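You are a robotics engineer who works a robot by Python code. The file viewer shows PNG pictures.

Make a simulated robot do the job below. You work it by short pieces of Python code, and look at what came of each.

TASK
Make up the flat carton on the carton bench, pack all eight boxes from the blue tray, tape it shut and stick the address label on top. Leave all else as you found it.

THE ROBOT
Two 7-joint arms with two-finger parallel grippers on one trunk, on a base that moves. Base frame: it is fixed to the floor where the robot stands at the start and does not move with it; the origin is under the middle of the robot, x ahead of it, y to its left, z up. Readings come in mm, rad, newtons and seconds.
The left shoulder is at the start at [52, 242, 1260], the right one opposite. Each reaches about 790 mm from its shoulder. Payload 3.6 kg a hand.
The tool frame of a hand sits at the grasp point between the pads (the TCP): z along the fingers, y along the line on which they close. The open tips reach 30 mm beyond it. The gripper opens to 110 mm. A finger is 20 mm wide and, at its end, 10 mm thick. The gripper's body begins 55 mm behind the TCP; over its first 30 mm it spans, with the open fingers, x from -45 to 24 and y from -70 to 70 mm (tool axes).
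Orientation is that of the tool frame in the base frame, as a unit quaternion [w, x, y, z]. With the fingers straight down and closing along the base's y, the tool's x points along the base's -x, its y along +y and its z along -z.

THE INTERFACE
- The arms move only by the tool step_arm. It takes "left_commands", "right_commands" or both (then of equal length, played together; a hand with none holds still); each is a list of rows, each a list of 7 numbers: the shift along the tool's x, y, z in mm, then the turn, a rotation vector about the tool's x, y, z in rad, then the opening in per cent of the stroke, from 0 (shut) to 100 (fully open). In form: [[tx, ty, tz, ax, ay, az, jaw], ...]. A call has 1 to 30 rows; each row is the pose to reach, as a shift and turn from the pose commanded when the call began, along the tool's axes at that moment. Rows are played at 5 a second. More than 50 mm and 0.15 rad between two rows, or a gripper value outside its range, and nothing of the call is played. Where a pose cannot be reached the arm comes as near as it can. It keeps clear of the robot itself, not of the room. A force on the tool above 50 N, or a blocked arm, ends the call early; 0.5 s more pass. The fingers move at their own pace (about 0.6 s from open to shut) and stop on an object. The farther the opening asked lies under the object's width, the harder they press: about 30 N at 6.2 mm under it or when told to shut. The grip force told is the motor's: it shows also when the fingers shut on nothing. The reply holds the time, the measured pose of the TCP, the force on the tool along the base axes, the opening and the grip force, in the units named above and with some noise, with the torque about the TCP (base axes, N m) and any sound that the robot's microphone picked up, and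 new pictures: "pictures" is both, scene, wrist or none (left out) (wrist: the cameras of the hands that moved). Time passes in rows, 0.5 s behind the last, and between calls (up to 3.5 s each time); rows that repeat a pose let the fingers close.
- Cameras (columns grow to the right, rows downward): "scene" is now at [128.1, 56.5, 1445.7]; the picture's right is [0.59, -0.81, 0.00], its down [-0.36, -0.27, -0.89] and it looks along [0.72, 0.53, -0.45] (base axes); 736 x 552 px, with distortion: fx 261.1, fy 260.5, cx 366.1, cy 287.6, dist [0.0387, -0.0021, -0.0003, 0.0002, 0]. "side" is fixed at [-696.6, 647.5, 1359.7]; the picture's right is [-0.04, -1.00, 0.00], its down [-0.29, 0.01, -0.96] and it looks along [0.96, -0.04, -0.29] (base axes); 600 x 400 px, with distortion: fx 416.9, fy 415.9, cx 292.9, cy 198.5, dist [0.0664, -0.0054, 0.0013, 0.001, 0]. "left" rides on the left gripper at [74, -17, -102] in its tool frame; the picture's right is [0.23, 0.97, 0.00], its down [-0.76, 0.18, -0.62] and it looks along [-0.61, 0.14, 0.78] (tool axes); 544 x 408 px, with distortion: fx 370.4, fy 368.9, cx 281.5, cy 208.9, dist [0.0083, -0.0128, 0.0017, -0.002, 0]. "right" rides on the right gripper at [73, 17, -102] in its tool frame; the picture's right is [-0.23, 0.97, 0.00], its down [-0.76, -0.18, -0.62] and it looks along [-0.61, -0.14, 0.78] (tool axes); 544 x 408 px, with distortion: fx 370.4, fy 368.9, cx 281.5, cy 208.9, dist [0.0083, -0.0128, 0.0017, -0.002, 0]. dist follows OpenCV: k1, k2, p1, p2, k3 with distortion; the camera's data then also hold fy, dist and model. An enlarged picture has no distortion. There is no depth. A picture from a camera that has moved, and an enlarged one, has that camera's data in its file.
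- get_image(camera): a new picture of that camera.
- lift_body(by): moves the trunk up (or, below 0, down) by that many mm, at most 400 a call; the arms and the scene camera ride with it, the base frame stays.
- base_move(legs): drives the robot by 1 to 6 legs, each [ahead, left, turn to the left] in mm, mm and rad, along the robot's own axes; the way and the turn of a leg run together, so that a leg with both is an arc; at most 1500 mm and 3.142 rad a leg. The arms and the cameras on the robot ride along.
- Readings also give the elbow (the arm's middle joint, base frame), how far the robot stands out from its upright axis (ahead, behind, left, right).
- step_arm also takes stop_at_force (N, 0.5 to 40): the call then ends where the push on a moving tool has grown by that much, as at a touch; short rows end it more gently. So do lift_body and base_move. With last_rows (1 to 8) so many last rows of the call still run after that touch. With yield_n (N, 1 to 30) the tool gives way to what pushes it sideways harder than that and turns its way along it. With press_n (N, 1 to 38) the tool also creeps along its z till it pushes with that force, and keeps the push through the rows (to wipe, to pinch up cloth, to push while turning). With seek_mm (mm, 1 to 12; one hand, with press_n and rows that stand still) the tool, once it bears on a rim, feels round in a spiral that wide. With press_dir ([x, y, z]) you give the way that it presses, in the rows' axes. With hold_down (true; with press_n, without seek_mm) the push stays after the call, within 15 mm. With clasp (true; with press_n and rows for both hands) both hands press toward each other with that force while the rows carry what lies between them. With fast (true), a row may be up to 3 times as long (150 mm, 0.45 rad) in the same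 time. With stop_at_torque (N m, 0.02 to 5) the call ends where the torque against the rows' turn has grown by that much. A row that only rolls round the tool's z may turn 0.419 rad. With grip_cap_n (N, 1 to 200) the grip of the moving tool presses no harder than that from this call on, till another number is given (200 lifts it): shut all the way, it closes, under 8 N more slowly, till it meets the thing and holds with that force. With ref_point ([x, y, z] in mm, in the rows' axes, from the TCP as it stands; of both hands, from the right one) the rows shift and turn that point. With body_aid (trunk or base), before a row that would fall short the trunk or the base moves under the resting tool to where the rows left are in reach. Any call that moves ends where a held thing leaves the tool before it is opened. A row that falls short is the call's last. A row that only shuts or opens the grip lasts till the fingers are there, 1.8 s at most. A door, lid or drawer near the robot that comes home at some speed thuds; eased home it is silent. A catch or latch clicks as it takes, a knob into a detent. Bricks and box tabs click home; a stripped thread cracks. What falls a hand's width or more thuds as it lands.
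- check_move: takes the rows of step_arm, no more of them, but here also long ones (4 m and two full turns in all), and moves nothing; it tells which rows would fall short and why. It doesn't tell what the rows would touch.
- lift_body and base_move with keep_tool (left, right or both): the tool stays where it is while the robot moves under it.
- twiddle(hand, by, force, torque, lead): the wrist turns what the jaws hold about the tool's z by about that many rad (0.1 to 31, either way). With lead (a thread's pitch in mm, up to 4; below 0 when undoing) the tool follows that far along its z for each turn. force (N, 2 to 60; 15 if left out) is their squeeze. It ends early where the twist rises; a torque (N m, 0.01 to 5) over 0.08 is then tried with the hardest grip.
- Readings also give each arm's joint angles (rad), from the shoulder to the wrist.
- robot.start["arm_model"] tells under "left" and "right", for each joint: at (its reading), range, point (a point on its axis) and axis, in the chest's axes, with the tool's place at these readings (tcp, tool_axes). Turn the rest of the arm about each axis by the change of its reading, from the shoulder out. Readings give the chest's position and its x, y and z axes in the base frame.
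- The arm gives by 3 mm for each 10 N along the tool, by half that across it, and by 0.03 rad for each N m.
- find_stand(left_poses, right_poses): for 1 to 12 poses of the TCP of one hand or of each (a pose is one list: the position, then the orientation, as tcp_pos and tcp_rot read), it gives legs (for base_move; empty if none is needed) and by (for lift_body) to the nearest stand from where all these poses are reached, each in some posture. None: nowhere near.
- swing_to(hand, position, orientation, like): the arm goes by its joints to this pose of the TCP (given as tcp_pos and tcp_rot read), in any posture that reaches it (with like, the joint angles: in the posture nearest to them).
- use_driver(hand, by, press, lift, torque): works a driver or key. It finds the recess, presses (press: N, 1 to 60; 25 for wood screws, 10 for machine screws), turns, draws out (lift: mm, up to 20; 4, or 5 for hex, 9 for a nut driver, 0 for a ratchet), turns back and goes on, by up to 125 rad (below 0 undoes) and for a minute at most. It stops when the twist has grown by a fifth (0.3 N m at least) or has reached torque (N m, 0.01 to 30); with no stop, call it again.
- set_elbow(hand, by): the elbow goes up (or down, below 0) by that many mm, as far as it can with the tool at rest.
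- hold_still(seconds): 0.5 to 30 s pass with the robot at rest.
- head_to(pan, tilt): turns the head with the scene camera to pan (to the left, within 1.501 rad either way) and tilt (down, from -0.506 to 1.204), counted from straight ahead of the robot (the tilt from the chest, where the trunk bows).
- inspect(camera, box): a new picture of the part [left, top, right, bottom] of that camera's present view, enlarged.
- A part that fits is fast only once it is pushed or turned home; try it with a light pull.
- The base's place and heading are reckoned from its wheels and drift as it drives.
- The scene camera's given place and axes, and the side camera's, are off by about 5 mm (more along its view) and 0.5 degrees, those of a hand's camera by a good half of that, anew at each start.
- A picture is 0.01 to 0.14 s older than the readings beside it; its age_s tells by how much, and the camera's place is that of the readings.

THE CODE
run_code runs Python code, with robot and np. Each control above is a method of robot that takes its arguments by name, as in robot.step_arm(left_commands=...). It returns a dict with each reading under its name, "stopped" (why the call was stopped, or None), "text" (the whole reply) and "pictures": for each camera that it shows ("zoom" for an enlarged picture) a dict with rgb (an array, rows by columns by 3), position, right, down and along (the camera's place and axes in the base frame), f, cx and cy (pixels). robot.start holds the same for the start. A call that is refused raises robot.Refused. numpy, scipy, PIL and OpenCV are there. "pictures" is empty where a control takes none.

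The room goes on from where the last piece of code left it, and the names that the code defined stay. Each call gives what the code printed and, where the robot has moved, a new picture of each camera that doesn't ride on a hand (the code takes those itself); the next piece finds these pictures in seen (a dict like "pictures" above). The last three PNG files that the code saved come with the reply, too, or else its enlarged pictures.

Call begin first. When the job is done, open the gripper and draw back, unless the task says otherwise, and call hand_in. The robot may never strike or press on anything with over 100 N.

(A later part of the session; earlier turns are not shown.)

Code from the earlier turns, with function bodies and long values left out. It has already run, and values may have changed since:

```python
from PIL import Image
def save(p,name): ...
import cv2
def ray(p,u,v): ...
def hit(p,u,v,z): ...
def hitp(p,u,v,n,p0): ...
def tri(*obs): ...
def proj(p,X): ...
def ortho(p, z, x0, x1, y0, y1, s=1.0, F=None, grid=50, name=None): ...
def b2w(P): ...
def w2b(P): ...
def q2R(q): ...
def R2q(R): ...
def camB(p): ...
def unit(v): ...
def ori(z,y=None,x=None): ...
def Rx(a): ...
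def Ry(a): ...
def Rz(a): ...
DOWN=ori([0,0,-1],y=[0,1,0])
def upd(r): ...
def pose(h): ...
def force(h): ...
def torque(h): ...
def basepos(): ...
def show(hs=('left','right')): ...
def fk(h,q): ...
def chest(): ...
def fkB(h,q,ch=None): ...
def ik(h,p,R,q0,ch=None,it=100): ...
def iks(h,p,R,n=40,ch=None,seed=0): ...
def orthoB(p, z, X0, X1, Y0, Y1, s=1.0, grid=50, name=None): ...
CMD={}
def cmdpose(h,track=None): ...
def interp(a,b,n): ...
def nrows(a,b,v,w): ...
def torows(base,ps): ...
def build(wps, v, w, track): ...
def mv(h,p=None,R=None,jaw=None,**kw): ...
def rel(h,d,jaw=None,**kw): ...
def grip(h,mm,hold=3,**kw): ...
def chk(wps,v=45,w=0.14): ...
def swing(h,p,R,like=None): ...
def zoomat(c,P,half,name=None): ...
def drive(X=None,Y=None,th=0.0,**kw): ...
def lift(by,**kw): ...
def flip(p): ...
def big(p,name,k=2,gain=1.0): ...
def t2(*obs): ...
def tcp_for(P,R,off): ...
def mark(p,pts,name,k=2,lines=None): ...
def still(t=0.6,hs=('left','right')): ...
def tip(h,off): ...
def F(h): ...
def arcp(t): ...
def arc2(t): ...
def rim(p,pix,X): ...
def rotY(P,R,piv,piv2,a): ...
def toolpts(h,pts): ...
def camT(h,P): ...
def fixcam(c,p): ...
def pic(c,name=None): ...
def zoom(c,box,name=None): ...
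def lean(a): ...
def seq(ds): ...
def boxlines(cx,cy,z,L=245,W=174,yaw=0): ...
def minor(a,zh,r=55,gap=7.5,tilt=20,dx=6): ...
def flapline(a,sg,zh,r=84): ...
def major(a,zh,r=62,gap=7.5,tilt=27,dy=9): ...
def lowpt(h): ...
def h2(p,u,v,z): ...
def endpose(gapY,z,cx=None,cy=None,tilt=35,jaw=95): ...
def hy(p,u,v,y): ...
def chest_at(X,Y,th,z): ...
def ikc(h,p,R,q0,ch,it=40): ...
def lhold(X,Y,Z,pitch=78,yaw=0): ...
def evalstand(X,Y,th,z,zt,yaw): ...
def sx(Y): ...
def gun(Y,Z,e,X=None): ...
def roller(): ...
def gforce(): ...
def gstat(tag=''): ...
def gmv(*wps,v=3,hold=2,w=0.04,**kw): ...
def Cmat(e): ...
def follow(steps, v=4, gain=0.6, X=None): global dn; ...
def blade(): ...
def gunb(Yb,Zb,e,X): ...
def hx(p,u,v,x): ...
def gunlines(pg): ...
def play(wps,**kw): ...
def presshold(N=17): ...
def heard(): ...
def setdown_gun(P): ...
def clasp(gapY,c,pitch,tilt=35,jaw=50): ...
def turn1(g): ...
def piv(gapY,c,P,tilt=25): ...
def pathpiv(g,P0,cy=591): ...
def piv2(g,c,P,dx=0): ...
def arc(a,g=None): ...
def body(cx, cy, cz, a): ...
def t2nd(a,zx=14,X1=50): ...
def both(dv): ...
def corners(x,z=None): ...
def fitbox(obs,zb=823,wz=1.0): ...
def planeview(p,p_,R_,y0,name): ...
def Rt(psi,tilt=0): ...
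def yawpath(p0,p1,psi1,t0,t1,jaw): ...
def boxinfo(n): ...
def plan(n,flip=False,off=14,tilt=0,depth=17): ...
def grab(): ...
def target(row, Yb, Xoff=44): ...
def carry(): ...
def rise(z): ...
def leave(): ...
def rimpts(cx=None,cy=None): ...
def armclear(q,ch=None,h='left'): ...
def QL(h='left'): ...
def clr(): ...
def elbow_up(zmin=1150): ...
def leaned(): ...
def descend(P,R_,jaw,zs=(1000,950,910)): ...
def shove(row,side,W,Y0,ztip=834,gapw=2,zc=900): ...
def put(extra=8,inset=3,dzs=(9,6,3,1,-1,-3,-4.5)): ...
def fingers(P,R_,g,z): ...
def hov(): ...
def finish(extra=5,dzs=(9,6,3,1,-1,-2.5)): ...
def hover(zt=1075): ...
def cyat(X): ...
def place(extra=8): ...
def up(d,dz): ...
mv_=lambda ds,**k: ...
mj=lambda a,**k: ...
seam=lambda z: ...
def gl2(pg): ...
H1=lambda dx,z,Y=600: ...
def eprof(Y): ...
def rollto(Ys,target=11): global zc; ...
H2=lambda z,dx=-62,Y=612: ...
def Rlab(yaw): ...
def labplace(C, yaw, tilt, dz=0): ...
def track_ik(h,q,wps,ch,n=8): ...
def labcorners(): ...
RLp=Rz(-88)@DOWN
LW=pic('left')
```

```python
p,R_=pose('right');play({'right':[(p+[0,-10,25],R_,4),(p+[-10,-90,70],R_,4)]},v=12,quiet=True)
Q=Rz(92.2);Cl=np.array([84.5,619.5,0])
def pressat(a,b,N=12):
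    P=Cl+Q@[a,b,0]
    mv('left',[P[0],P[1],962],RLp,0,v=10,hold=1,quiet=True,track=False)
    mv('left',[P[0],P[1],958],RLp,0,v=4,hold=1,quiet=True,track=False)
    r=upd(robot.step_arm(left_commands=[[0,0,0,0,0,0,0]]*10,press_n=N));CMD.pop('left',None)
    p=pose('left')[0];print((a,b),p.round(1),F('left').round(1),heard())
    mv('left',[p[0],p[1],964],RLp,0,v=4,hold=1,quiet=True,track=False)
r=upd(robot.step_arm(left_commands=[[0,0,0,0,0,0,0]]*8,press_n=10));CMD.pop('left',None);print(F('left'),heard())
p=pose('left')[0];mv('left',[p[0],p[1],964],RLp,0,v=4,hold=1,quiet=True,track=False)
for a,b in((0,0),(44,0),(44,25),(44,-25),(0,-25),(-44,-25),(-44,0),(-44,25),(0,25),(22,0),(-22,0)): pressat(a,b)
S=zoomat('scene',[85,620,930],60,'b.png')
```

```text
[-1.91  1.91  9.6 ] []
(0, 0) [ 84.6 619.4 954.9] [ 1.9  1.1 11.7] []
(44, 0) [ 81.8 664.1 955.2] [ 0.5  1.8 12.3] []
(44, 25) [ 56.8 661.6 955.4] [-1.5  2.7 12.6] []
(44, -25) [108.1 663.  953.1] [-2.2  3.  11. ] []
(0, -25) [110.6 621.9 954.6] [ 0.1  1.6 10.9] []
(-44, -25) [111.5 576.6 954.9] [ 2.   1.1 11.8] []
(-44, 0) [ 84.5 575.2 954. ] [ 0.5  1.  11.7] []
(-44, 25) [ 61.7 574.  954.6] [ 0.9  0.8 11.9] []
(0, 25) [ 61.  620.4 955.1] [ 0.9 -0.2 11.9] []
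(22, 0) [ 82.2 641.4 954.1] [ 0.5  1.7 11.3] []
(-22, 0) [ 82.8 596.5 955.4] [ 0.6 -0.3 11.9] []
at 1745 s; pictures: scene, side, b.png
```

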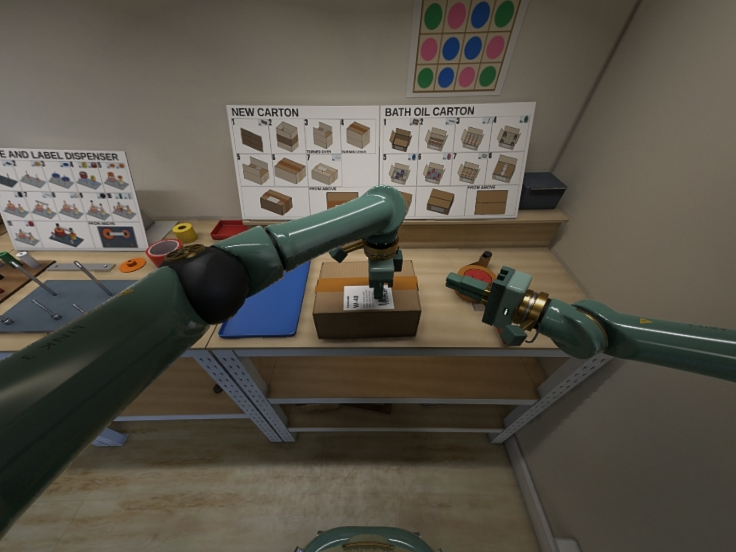

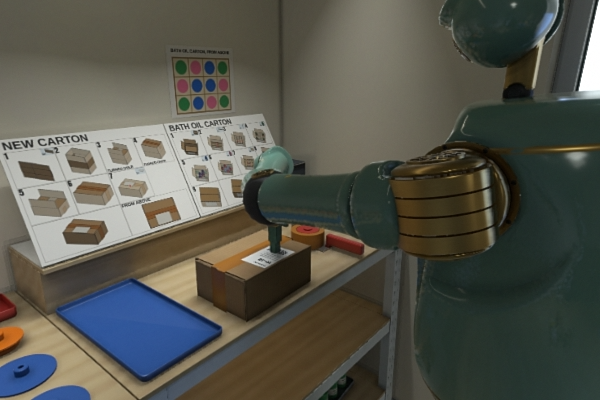

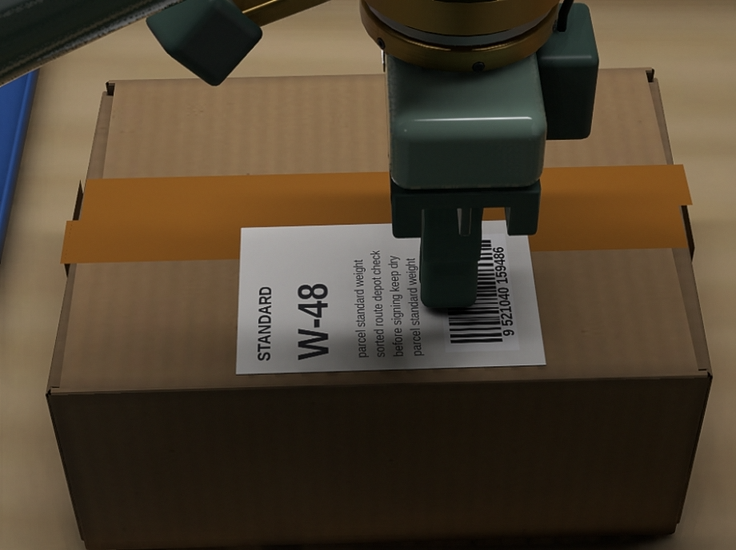

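```python
S0=zoomat('scene',[85,620,930],60,'a.png')
mv('left',[84.5,610,957],RLp,0,v=4,hold=1,quiet=True,track=False)
upd(robot.step_arm(left_commands=[[0,0,0,0,0,0,0]]*10,press_n=2.0));print(pose('left')[0],F('left'))
upd(robot.step_arm(left_commands=[[1.5*k,0,0,0,0,0,0] for k in range(1,9)],press_n=2.0));print(pose('left')[0],F('left'),heard())
CMD.pop('left',None);p=pose('left')[0];mv('left',[p[0],p[1],966],RLp,0,v=4,hold=1,quiet=True,track=False)
mv('left',[82.8,596.5,964],RLp,0,v=6,hold=3,quiet=True,track=False)
S1=zoomat('scene',[85,620,930],60,'b.png')
```

```text
[ 82.54 609.2  956.1 ] [-1.36 -0.44  1.9 ]
[ 84.12 620.74 955.1 ] [-0.12 -1.2   2.1 ] []
at 1754 s; pictures: scene, side, a.png, b.png
```

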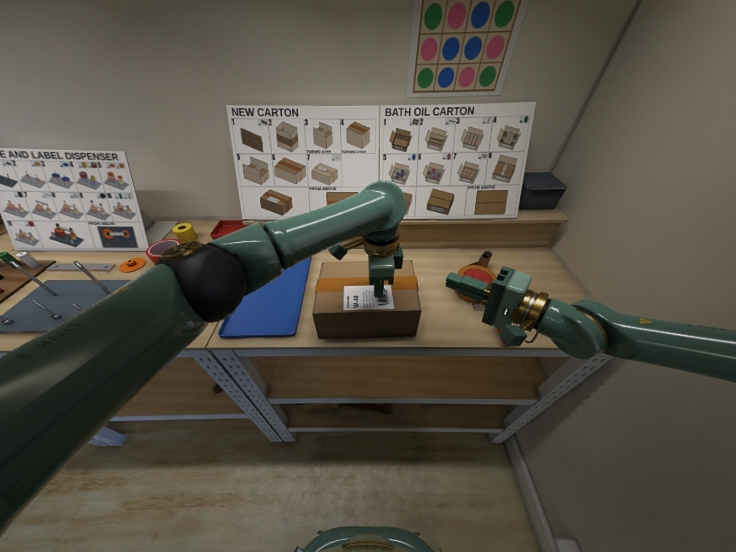

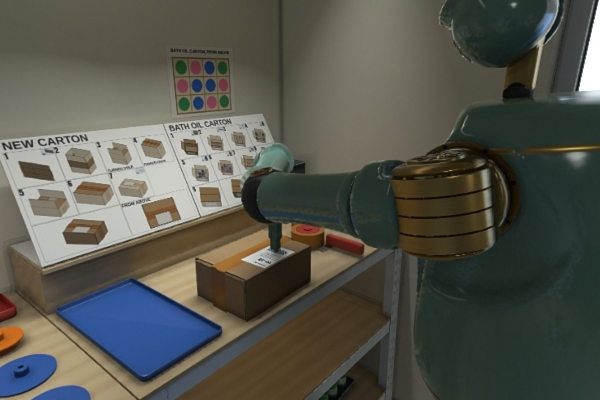

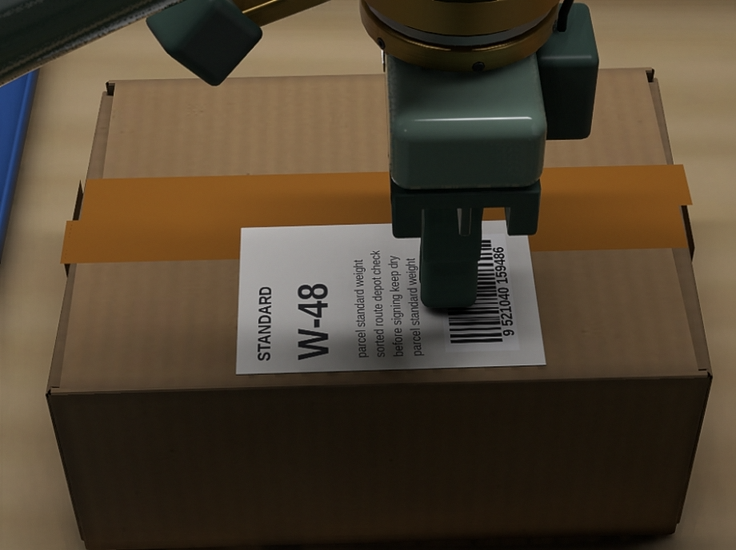

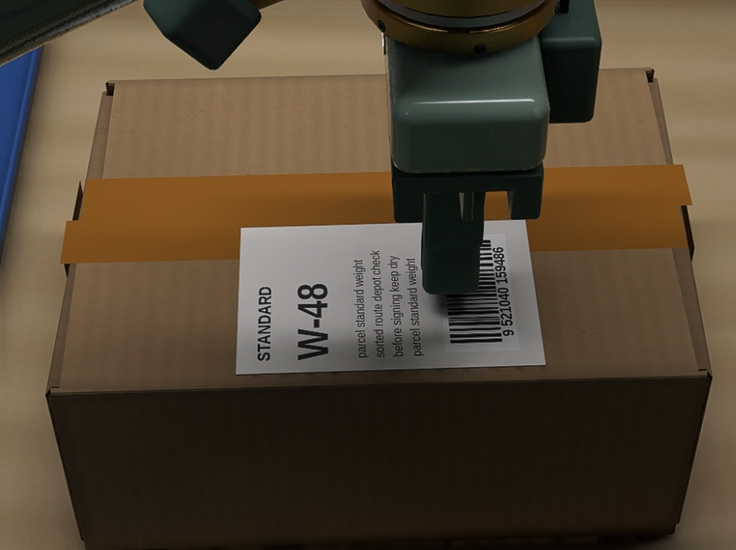

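```python
play({'left':[([70,640,1060],RLp,0),([0,840,1110],Rz(-30)@DOWN,60)]},v=20,quiet=True)
wp=[([110,370,1070],Rlab(15)),([90,320,1060],Rz(-90)@DOWN),([60,310,1060],Rz(-135)@DOWN),([20,310,1070],Rz(-180)@DOWN)]
q1,ms,E,j,mn=track_ik('right',QL('right'),wp,chest());print(q1.round(1),ms,E,j,mn)
chk({'right':[(p,R_,45) for p,R_ in wp]})
```

```text
[ 1.4  0.9 -1.1  1.7  2.3 -2.4 -1.5] [0.49, 0.03, 0.3, 0.5] 0.532 1.31 104
right hand would fall short: row 11, 12, 13, 14, 15, 16, 17, 18, 19, 20, 21, 22, 23, 24 (row 11: joint 3, 7 at its end (1 is at the shoulder); short by 3.0 mm and 0.052 rad; another posture of the arm reaches the last pose; with body_aid the robot looks for a place from which the rows are in reach)
at 1757 s; pictures: scene, side
```

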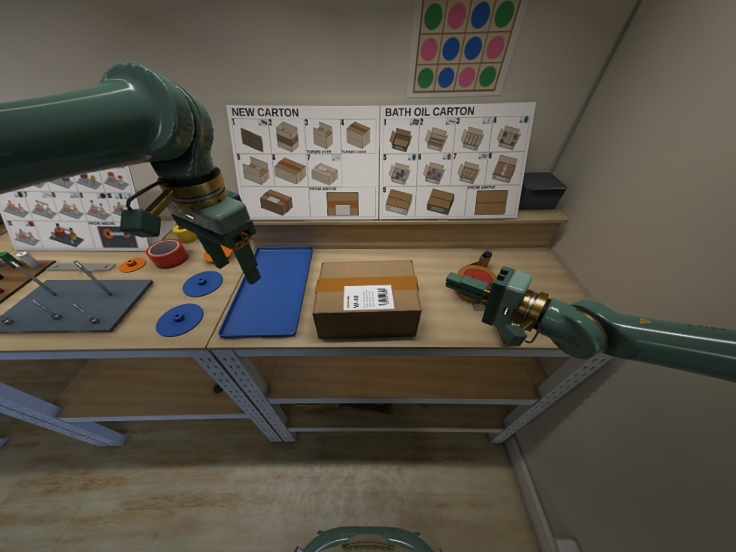

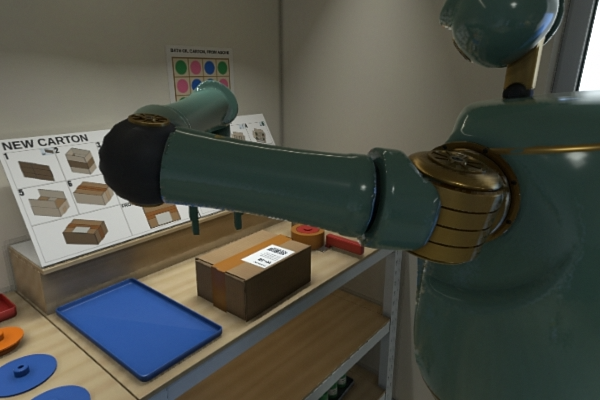

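```python
R180=Rz(180)@DOWN
wp=[([110,370,1070],Rlab(15)),([120,340,1070],Rlab(0)@Rz(90)),([80,320,1060],Ry(-45)@R180),([20,320,1060],R180)]
q1,ms,E,j,mn=track_ik('right',QL('right'),wp,chest());print(q1.round(1),ms,E,j,mn)
W={'right':[(p,R_,45) for p,R_ in wp]};chk(W)
if E<0.01 and mn>85:
    play(W,v=15,w=0.1,hold=1)
    drive(-355,570,th=None)
    lift(1170-chest()[0][2])
    mv('right',[125,291,960],R180,45,v=12,hold=3)
    G10=pic('right');big(G10,'a.png');orthoB(G10,863,-20,240,220,380,3.5,grid=20,name='b.png');
```

```text
[ 1.6  0.9 -1.4  1.7  2.3 -2.1 -1.6] [0.49, 0.53, 0.48, 0.59] 0.001 0.26 104
every row is in reach
R p [  20.9  319.5 1061.6] z [-0.  0. -1.] y [-0. -1. -0.] F [ 0.6  0.1 -0.4] T [ 0.04 -0.    0.  ] gap 48.8 gf 0.1 elb [-204.  141. 1215.] q [ 1.64  0.93 -1.4   1.7   2.28 -2.1  -1.66]
right joints allow a turn about the tool's z of: [5.061, -1.745]
base [-352.93  570.89    0.  ] None
chest [-297.07  571.49 1171.5 ] None
R p [127.  291.7 958.9] z [-0.01  0.   -1.  ] y [-0. -1. -0.] F [ 0.5 -0.4  0.6] T [-0.03 -0.01  0.03] gap 48.8 gf 0.1 elb [ -82.   93. 1125.] q [ 1.48  0.96 -1.31  1.86  2.15 -2.05 -1.58]
right joints allow a turn about the tool's z of: [5.061, -1.92]
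at 1772 s; pictures: scene, side, a.png, b.png
```

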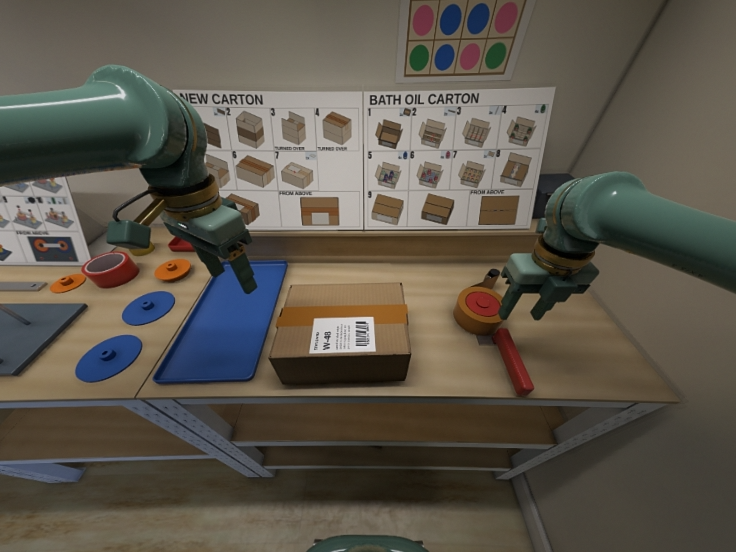

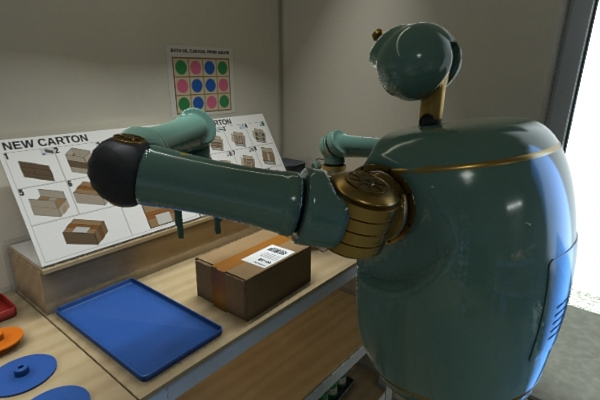

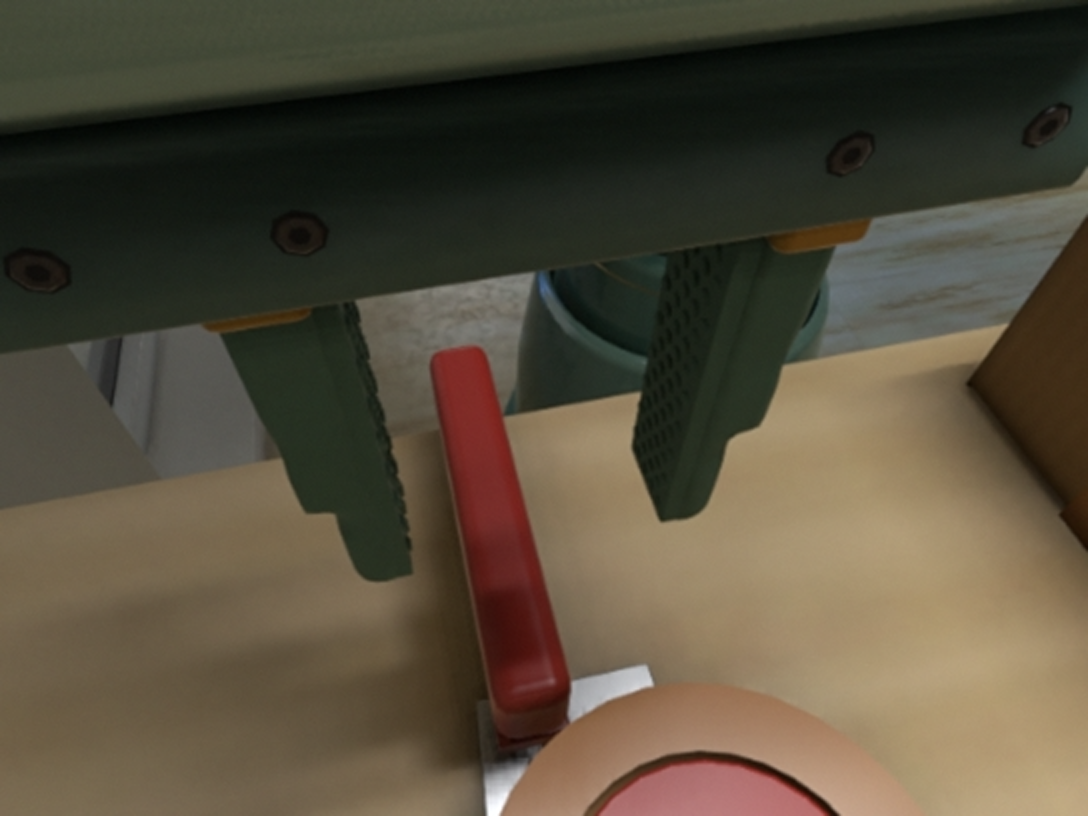

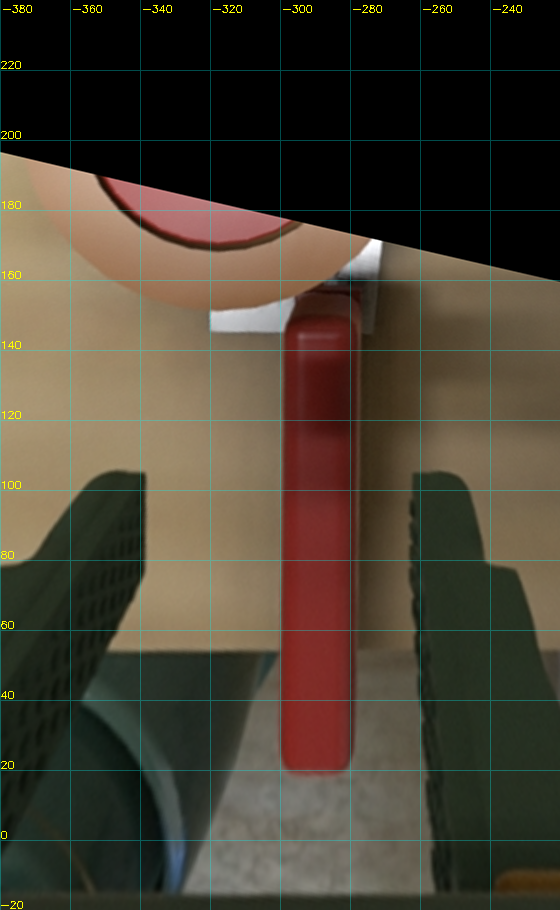

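```python
upd(robot.set_elbow(hand='right',by=-70));CMD.clear();show(('right',))
RG=Rz(-9.3)@DOWN
gp=np.array([125,289,857.5])
back=[([130+40*k/8,295,890],Rz(180-189.3*k/8)@DOWN) for k in range(0,9)]+[([247,124.6,885],RG),([247,124.6,857],RG)]
q1,ms,E,j,mn=track_ik('right',QL('right'),[(gp,R180)]+back,chest(),n=4);print(q1.round(1),ms,E,j,mn,fkB('right',q1)[2].round())
mv('right',gp+[0,0,40],R180,40,v=8,hold=2,quiet=True)
r=mv('right',gp,R180,40,v=6,hold=2,stop_at_force=5)
if not r['stopped']:
    grip('right',0,hold=6)
    rel('right',[0,0,30],v=5,hold=3,track=True)
```

```text
R p [125.5 291.8 958.4] z [-0.01  0.01 -1.  ] y [-0.   -1.   -0.01] F [-0.5 -0.5 -0.8] T [-0.01 -0.01  0.01] gap 48.8 gf 0.1 elb [ -80.  113. 1056.] q [ 1.13  0.84 -0.82  1.86  2.25 -2.5  -1.34]
[ 1.3  0.7 -0.9  0.8  1.7 -1.9  0.8] [0.49, 0.43, 0.49, 0.55, 0.6, 0.65, 0.69, 0.73, 0.77, 0.81, 0.84, 0.78] 0.002 0.27 116 [[-275.  398. 1167.]
 [-275.  330. 1167.]
 [-211.  270. 1134.]
 [ -41.  148. 1067.]
 [  51.  123. 1051.]
 [ 247.  125. 1047.]
 [ 247.  125.  992.]]
R p [124.1 289.2 858.9] z [-0.  0. -1.] y [-0. -1. -0.] F [-0.1  0.1  0.2] T [-0.01 -0.02 -0.02] gap 44.3 gf 0.1 elb [-112.  135.  992.] q [ 0.81  0.74 -0.67  1.8   1.83 -2.32 -1.62]
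right joints allow a turn about the tool's z of: [4.712, -1.571]
R p [124.2 288.9 858.4] z [ 0.  0. -1.] y [ 0. -1. -0.] F [-0.5  0.7 -0.4] T [-0.18 -0.14  0.07] gap 22.0 gf 29.8 elb [-112.  135.  992.] q [ 0.81  0.74 -0.67  1.79  1.83 -2.32 -1.62]
right joints allow a turn about the tool's z of: [4.712, -1.571]
R p [123.3 288.3 888.6] z [ 0.01  0.   -1.  ] y [ 0. -1. -0.] F [-0.2  0.4 -3.7] T [-0.11  0.27  0.  ] gap 22.0 gf 30.2 elb [-105.  124. 1008.] q [ 0.9   0.79 -0.71  1.84  1.95 -2.37 -1.54]
right joints allow a turn about the tool's z of: [4.712, -1.571]
at 1781 s; pictures: scene, side
```

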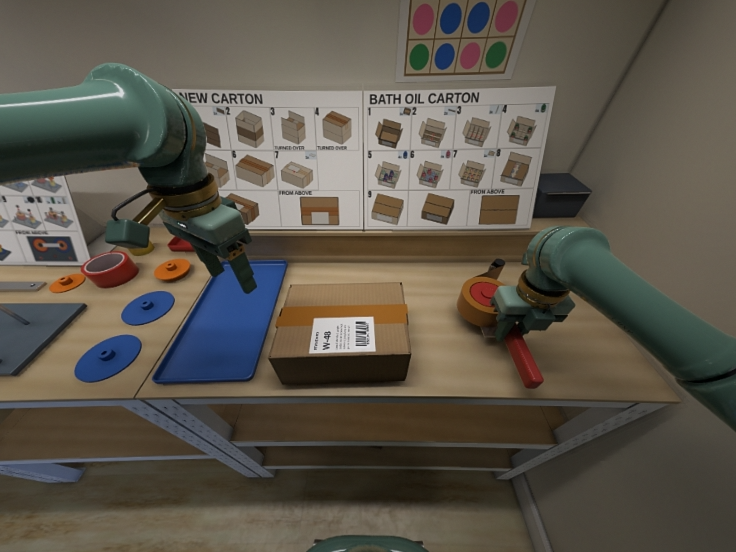

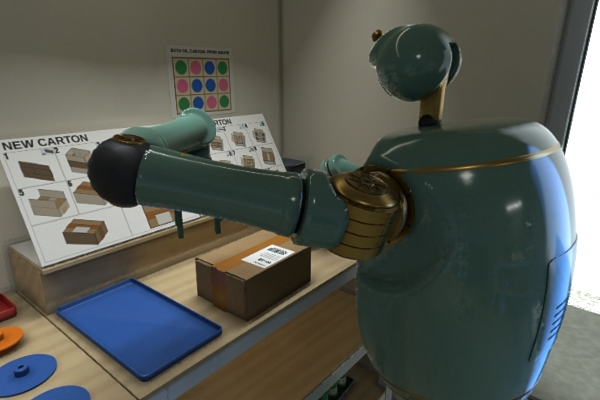

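```python
play({'right':[(p,R_,0) for p,R_ in back[:9]]},v=15,w=0.1,hold=1,track=True,quiet=True)
play({'right':[([248,124.5,888],RG,0)]},v=12,hold=2,track=True,quiet=True)
mv('right',[248.5,124.5,866],RG,0,v=5,hold=3,track=False)
for i in range(12):
    if F('right')[2]>-0.8: break
    rel('right',[0,0,-1.3],track=True,hold=3,quiet=True);print(pose('right')[0].round(1),F('right').round(1),torque('right'))
grip('right',44,hold=4,track=True,quiet=True);print(heard())
rel('right',[0,0,70],v=8,quiet=True,track=False)
mv('right',[190,150,1040],Ry(3)@DOWN,100,v=14,hold=3)
G11=pic('right');orthoB(G11,868,20,380,30,230,2.6,grid=20,name='b.png');big(G11,'a.png')
```

```text
R p [249.  124.8 866. ] z [ 0.  0. -1.] y [0.16 0.99 0.  ] F [ 0.2  0.3 -4.3] T [ 0.04 -0.31  0.01] gap 22.0 gf 30.1 elb [ -40.  144. 1073.] q [ 1.31  0.71 -1.    0.83  1.75 -1.88  0.79]
right joints allow a turn about the tool's z of: [2.269, -3.665]
[247.9 125.6 865.3] [ 0.6  0.4 -4. ] [ 0.03 -0.31 -0.02]
[248.4 126.3 864.1] [ 0.3 -0.8 -3.9] [ 0.   -0.27  0.03]
[248.9 124.3 863.3] [-0.6 -0.1 -4.3] [ 0.   -0.27  0.  ]
[248.5 124.6 861.4] [ 0.3 -0.2 -5.4] [ 0.02 -0.32  0.01]
[248.5 125.2 860. ] [-0.1 -0.1 -3.7] [ 0.01 -0.25 -0.02]
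[248.2 124.4 859. ] [ 0.3 -0.5 -4.4] [ 0.02 -0.29 -0.01]
[248.5 125.2 857.4] [ 0.8 -0.7 -3.8] [ 0.04 -0.29  0.01]
[247.3 125.  858. ] [-0.4  0.1 -1. ] [-0.08 -0.24 -0.02]
[247.3 125.5 858. ] [ 0.5 -1.9  4.1] [-0.13  0.03 -0.05]
[]
R p [ 190.9  150.  1041.4] z [-0.05  0.   -1.  ] y [0. 1. 0.] F [ 0.3 -0.2  0. ] T [ 0.04 -0.03 -0.02] gap 109.9 gf 0.0 elb [ -73.   90. 1152.] q [ 1.61  0.95 -1.14  1.3   2.39 -2.47  1.28]
right joints allow a turn about the tool's z of: [1.92, -4.538]
at 1811 s; pictures: scene, side, b.png, a.png
```

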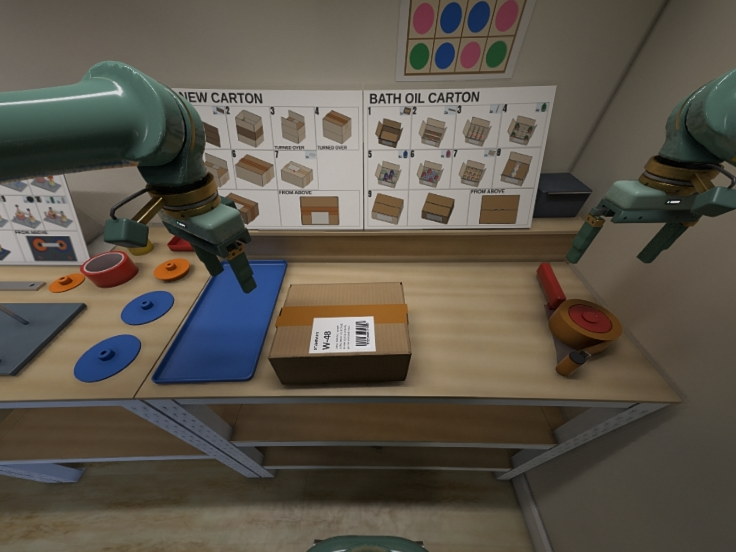

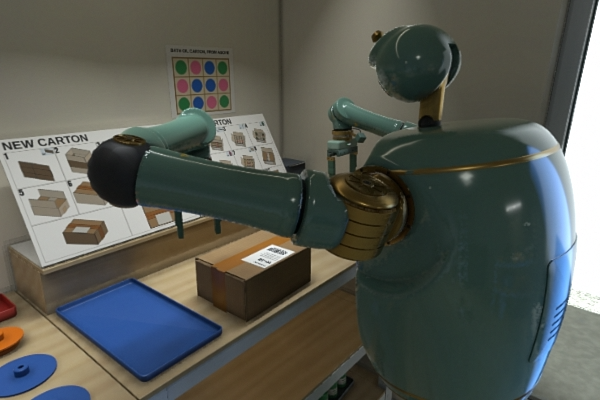

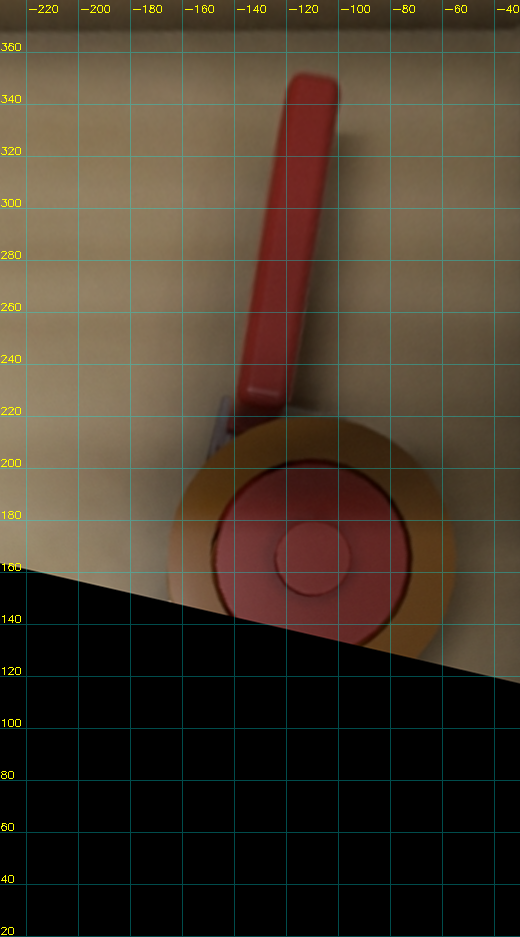

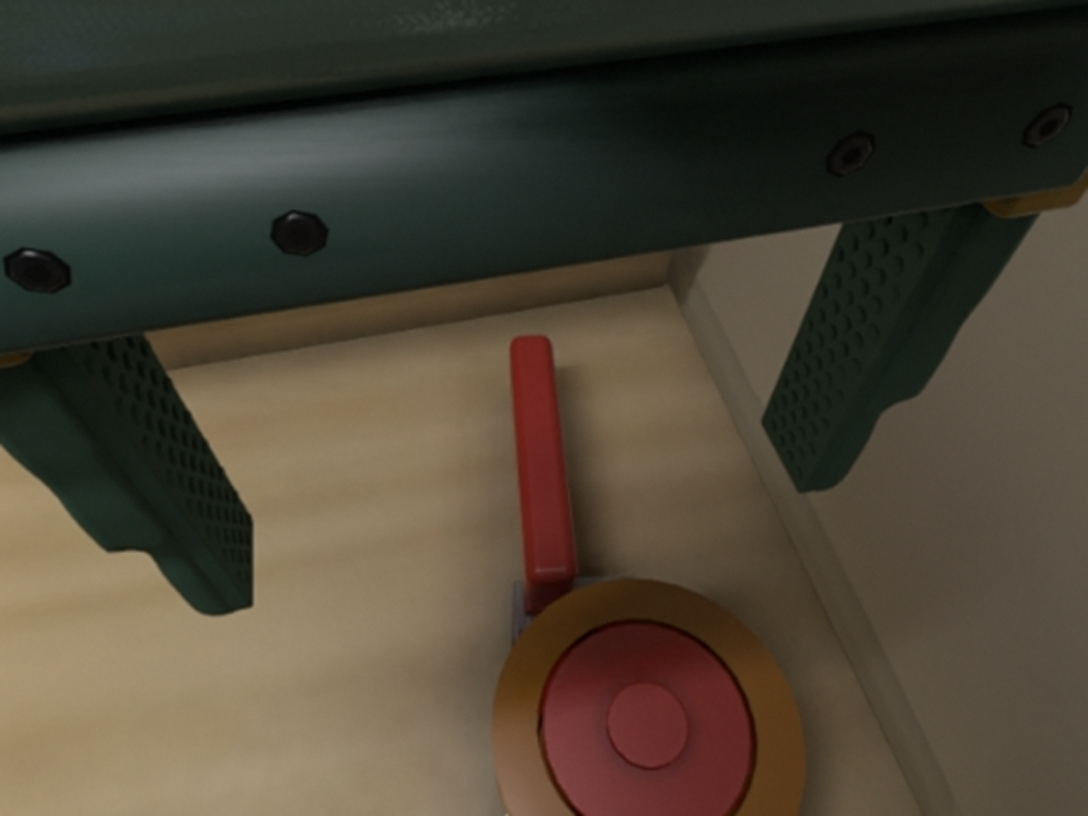

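```python
upd(robot.set_elbow(hand='right',by=-40));CMD.clear()
drive(-400,625,th=None)
lift(60)
play({'right':[([120,330,1060],Rz(45)@DOWN,100),([130,385,960],Rx(35)@Rz(90)@DOWN,100)],'left':[([100,860,1060],Rz(-60)@DOWN,100),([125,860,960],Rx(-35)@Rz(-90)@DOWN,100)]},v=15,w=0.1,hold=2)
a=zoomat('right',[133,520,880],170);big(a,'a.png',gain=1.3)
b=zoomat('left',[125,730,880],170);big(b,'b.png',gain=1.3)
S=zoomat('scene',[125,620,900],75,'c.png')
```

```text
base [-401.16  626.68    0.01] None
chest [-362.94  626.9  1230.6 ] None
R p [131.5 382.4 961.3] z [ 0.    0.57 -0.82] y [-1.  0.  0.] F [-0.4  0.7  0.6] T [ 0.01 -0.02 -0.03] gap 109.9 gf 0.0 elb [-143.  185. 1094.] q [ 1.    0.77 -0.82  1.39  2.16 -1.74 -0.62]
L p [125.  859.3 960.9] z [ 0.01 -0.57 -0.82] y [1.   0.   0.01] F [ 0.8 -0.1  0.1] T [ 0.01 -0.02 -0.02] gap 109.7 gf 0.0 elb [-138. 1089. 1143.] q [ 1.26  0.87 -1.27  1.44  2.27 -1.44 -0.74]
left joints allow a turn about the tool's z of: [2.443, -4.189] | right joints allow a turn about the tool's z of: [4.189, -2.618]
at 1819 s; pictures: scene, side, a.png, b.png, c.png
```

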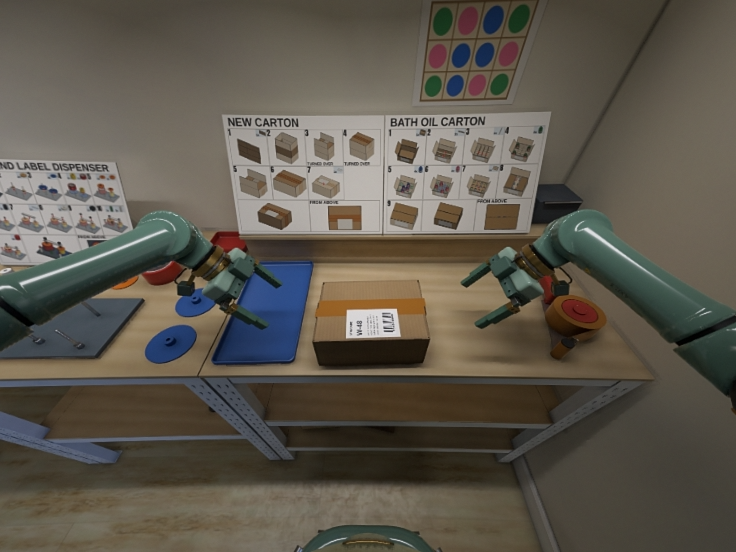

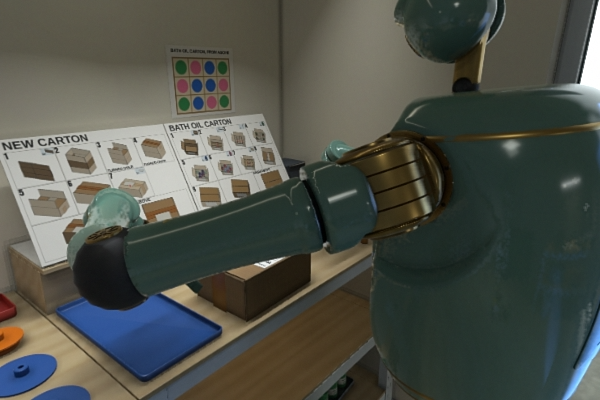

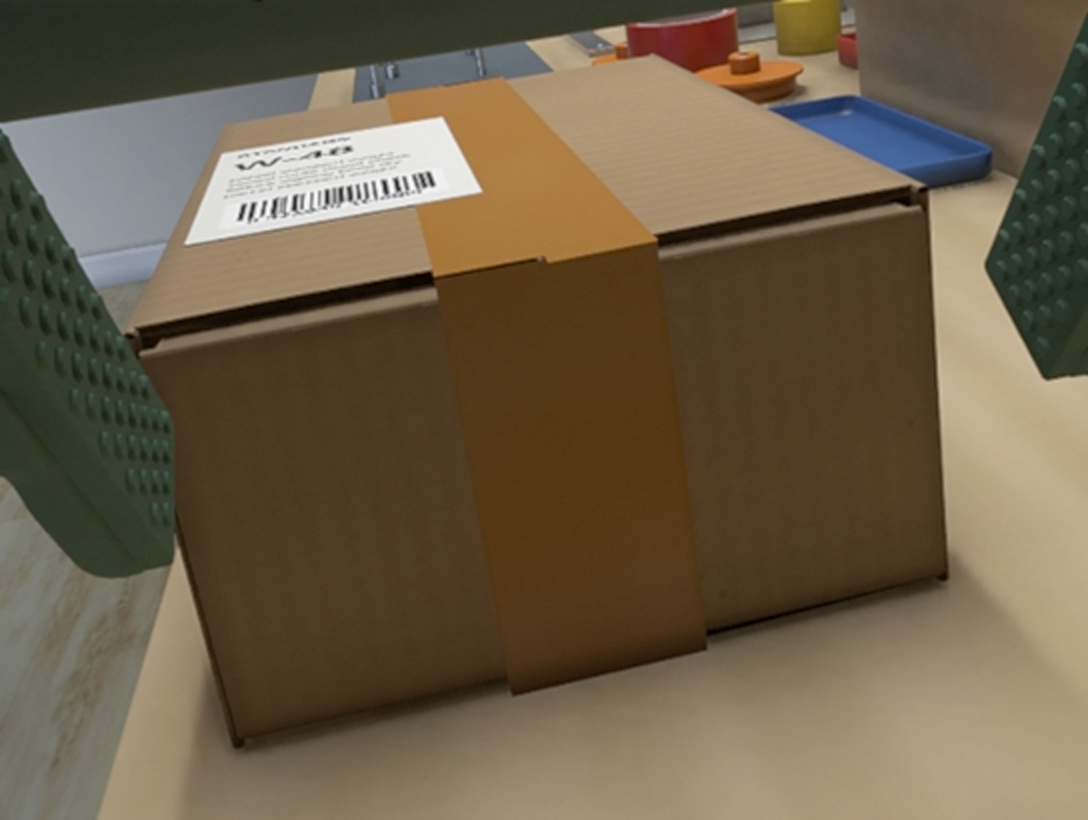

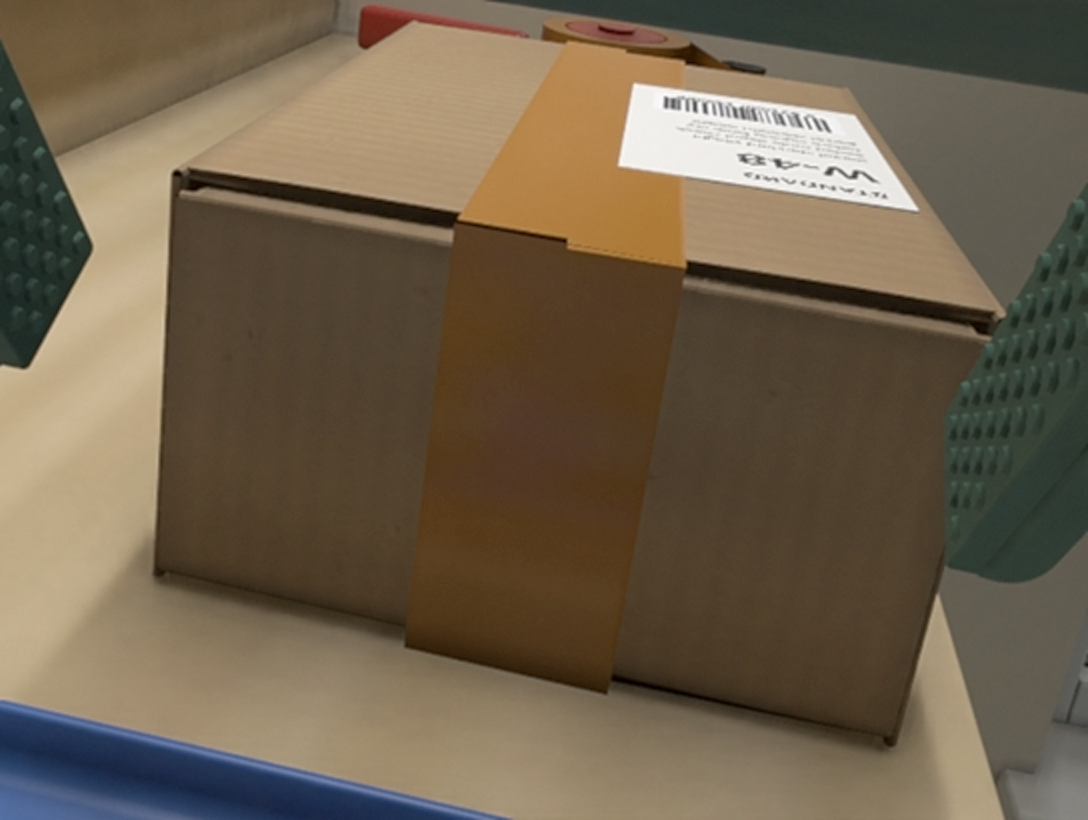

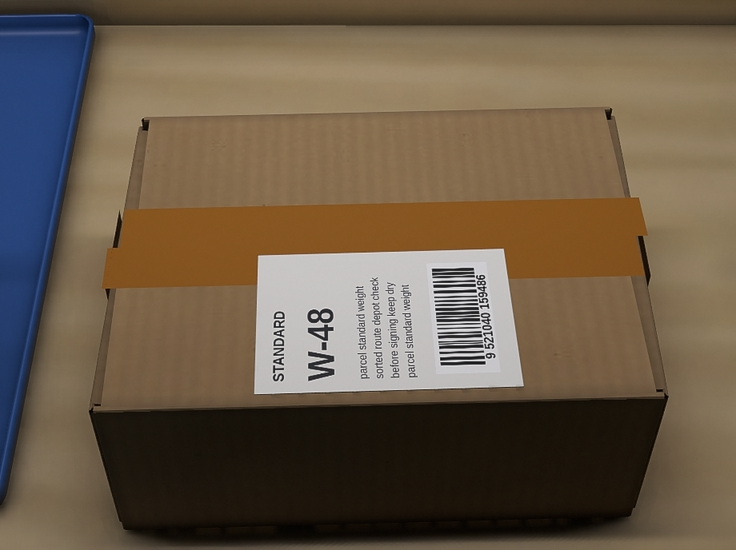

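```python
play({'right':[([80,340,1060],Rz(45)@DOWN,100),([20,350,1060],Ry(-15)@DOWN,100)],'left':[([70,870,1060],Rz(-45)@DOWN,100),([20,880,1060],Ry(-15)@DOWN,100)]},v=18,w=0.1,hold=1,quiet=True)
drive(-680,650,th=None);still(3)
s0=robot.start['pictures']['side']['rgb'];s1=robot.get_image(camera='side')['pictures']['side']['rgb']
Image.fromarray(np.concatenate([cv2.resize(s0,None,fx=1.6,fy=1.6),cv2.resize(s1,None,fx=1.6,fy=1.6)],0)).save('a.png')
Image.fromarray(robot.start['pictures']['scene']['rgb']).save('b.png')
```

```text
base [-682.67  655.66    0.  ] None
L p [-259.3  905.5 1061.3] z [ 0.26 -0.   -0.97] y [ 0.01  1.   -0.  ] F [-0.9 -0.1  0.4] T [-0.02 -0.02 -0.01] gap 109.7 gf 0.0 elb [-455. 1155. 1251.] q [ 1.85  1.09 -1.71  2.24  1.93 -1.71  1.68]
R p [-263.3  377.1 1059.5] z [ 0.26  0.   -0.97] y [0. 1. 0.] F [-0.3  0.5 -0.5] T [-0.01 -0.01  0.  ] gap 109.9 gf 0.1 elb [-477.  136. 1209.] q [ 1.5   1.15 -1.31  2.24  1.95 -1.9   1.68]
at 1829 s; pictures: scene, side, a.png, b.png
```

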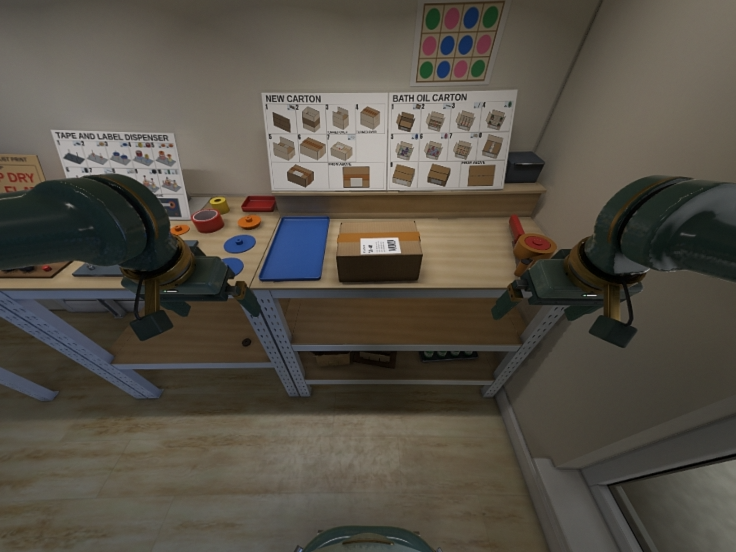

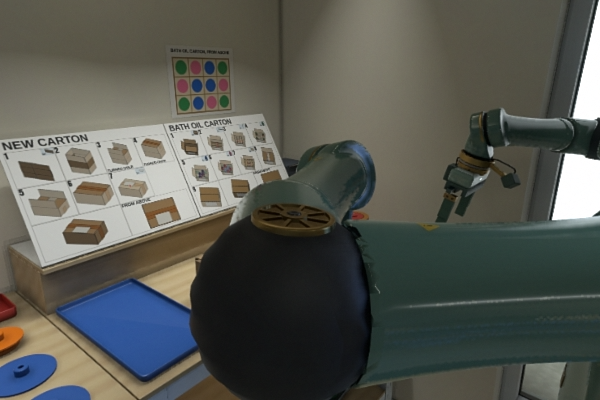

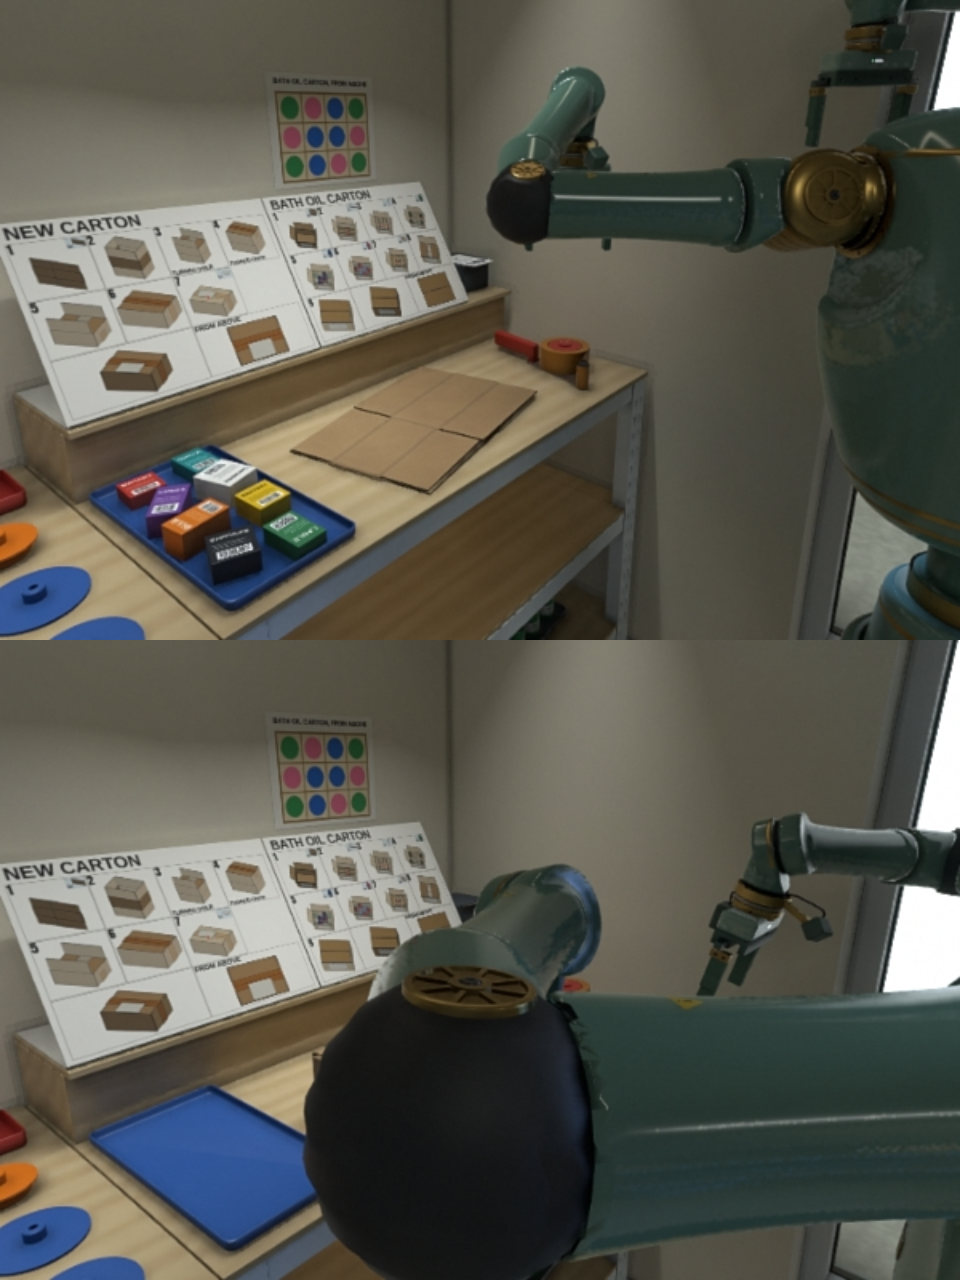

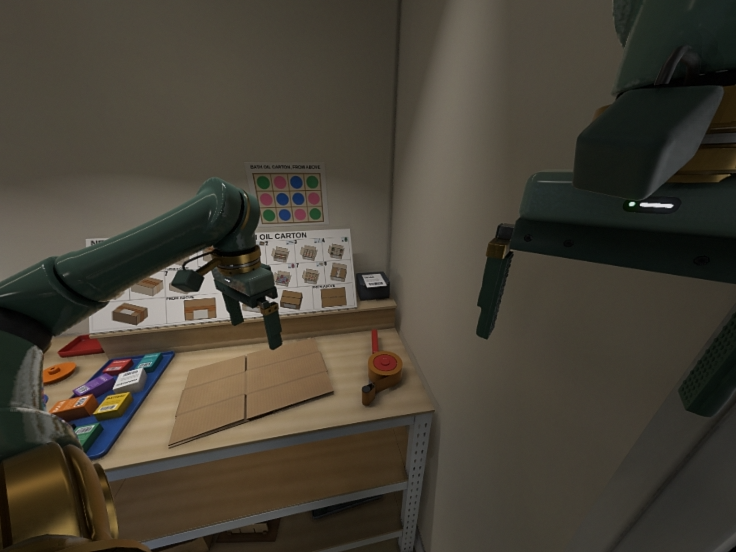

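```python
r = robot.hold_still(seconds=1.0)
print(r["text"][:1500])
from PIL import Image
a = robot.get_image(camera="scene")
Image.fromarray(a["pictures"]["scene"]["rgb"]).save("final_scene.png")
b = robot.get_image(camera="side")
Image.fromarray(b["pictures"]["side"]["rgb"]).save("final_side.png")
```

```text
time_s: 1829.5
left_tcp_pos: [-205.6, 626.8, 1061.3]
left_tcp_rot: [0.119, -0.394, 0.91, 0.05]
left_ft_force: [-0.7, -0.2, 0.1]
left_mean force: [-0.35, -0.13, -0.33]
left_torque: [0.0, -0.01, -0.01]
left_finger_gap: 109.7
left_gripper_force: 0.0
left_joint angles: [1.854, 1.087, -1.709, 2.236, 1.927, -1.709, 1.682]
left_elbow: [-522.0, 652.3, 1251.1]
right_tcp_pos: [179.4, 264.9, 1059.5]
right_tcp_rot: [0.119, -0.395, 0.909, 0.054]
right_ft_force: [1.1, 0.7, 0.1]
right_mean force: [-0.24, -0.17, 0.1]
right_torque: [-0.02, -0.06, 0.0]
right_finger_gap: 109.9
right_gripper_force: 0.1
right_joint angles: [1.499, 1.152, -1.311, 2.244, 1.951, -1.897, 1.677]
right_elbow: [210.8, -55.4, 1209.1]
trunk travel left (down, up): [-344.0, 419.0]
robot x, y, heading: [-309.6, 146.7, 0.824]
stands out: [452.0, 288.0, 569.0, 583.0]
chest position: [-281.7, 173.4, 1231.5]
chest axes: [[0.6772, 0.7273, -0.1113], [-0.7319, 0.6815, 0.0], [0.0758, 0.0814, 0.9938]]
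head pan, tilt: [0.0, 0.801]
at 1830 s; pictures: scene, side, final_scene.png, final_side.png
```

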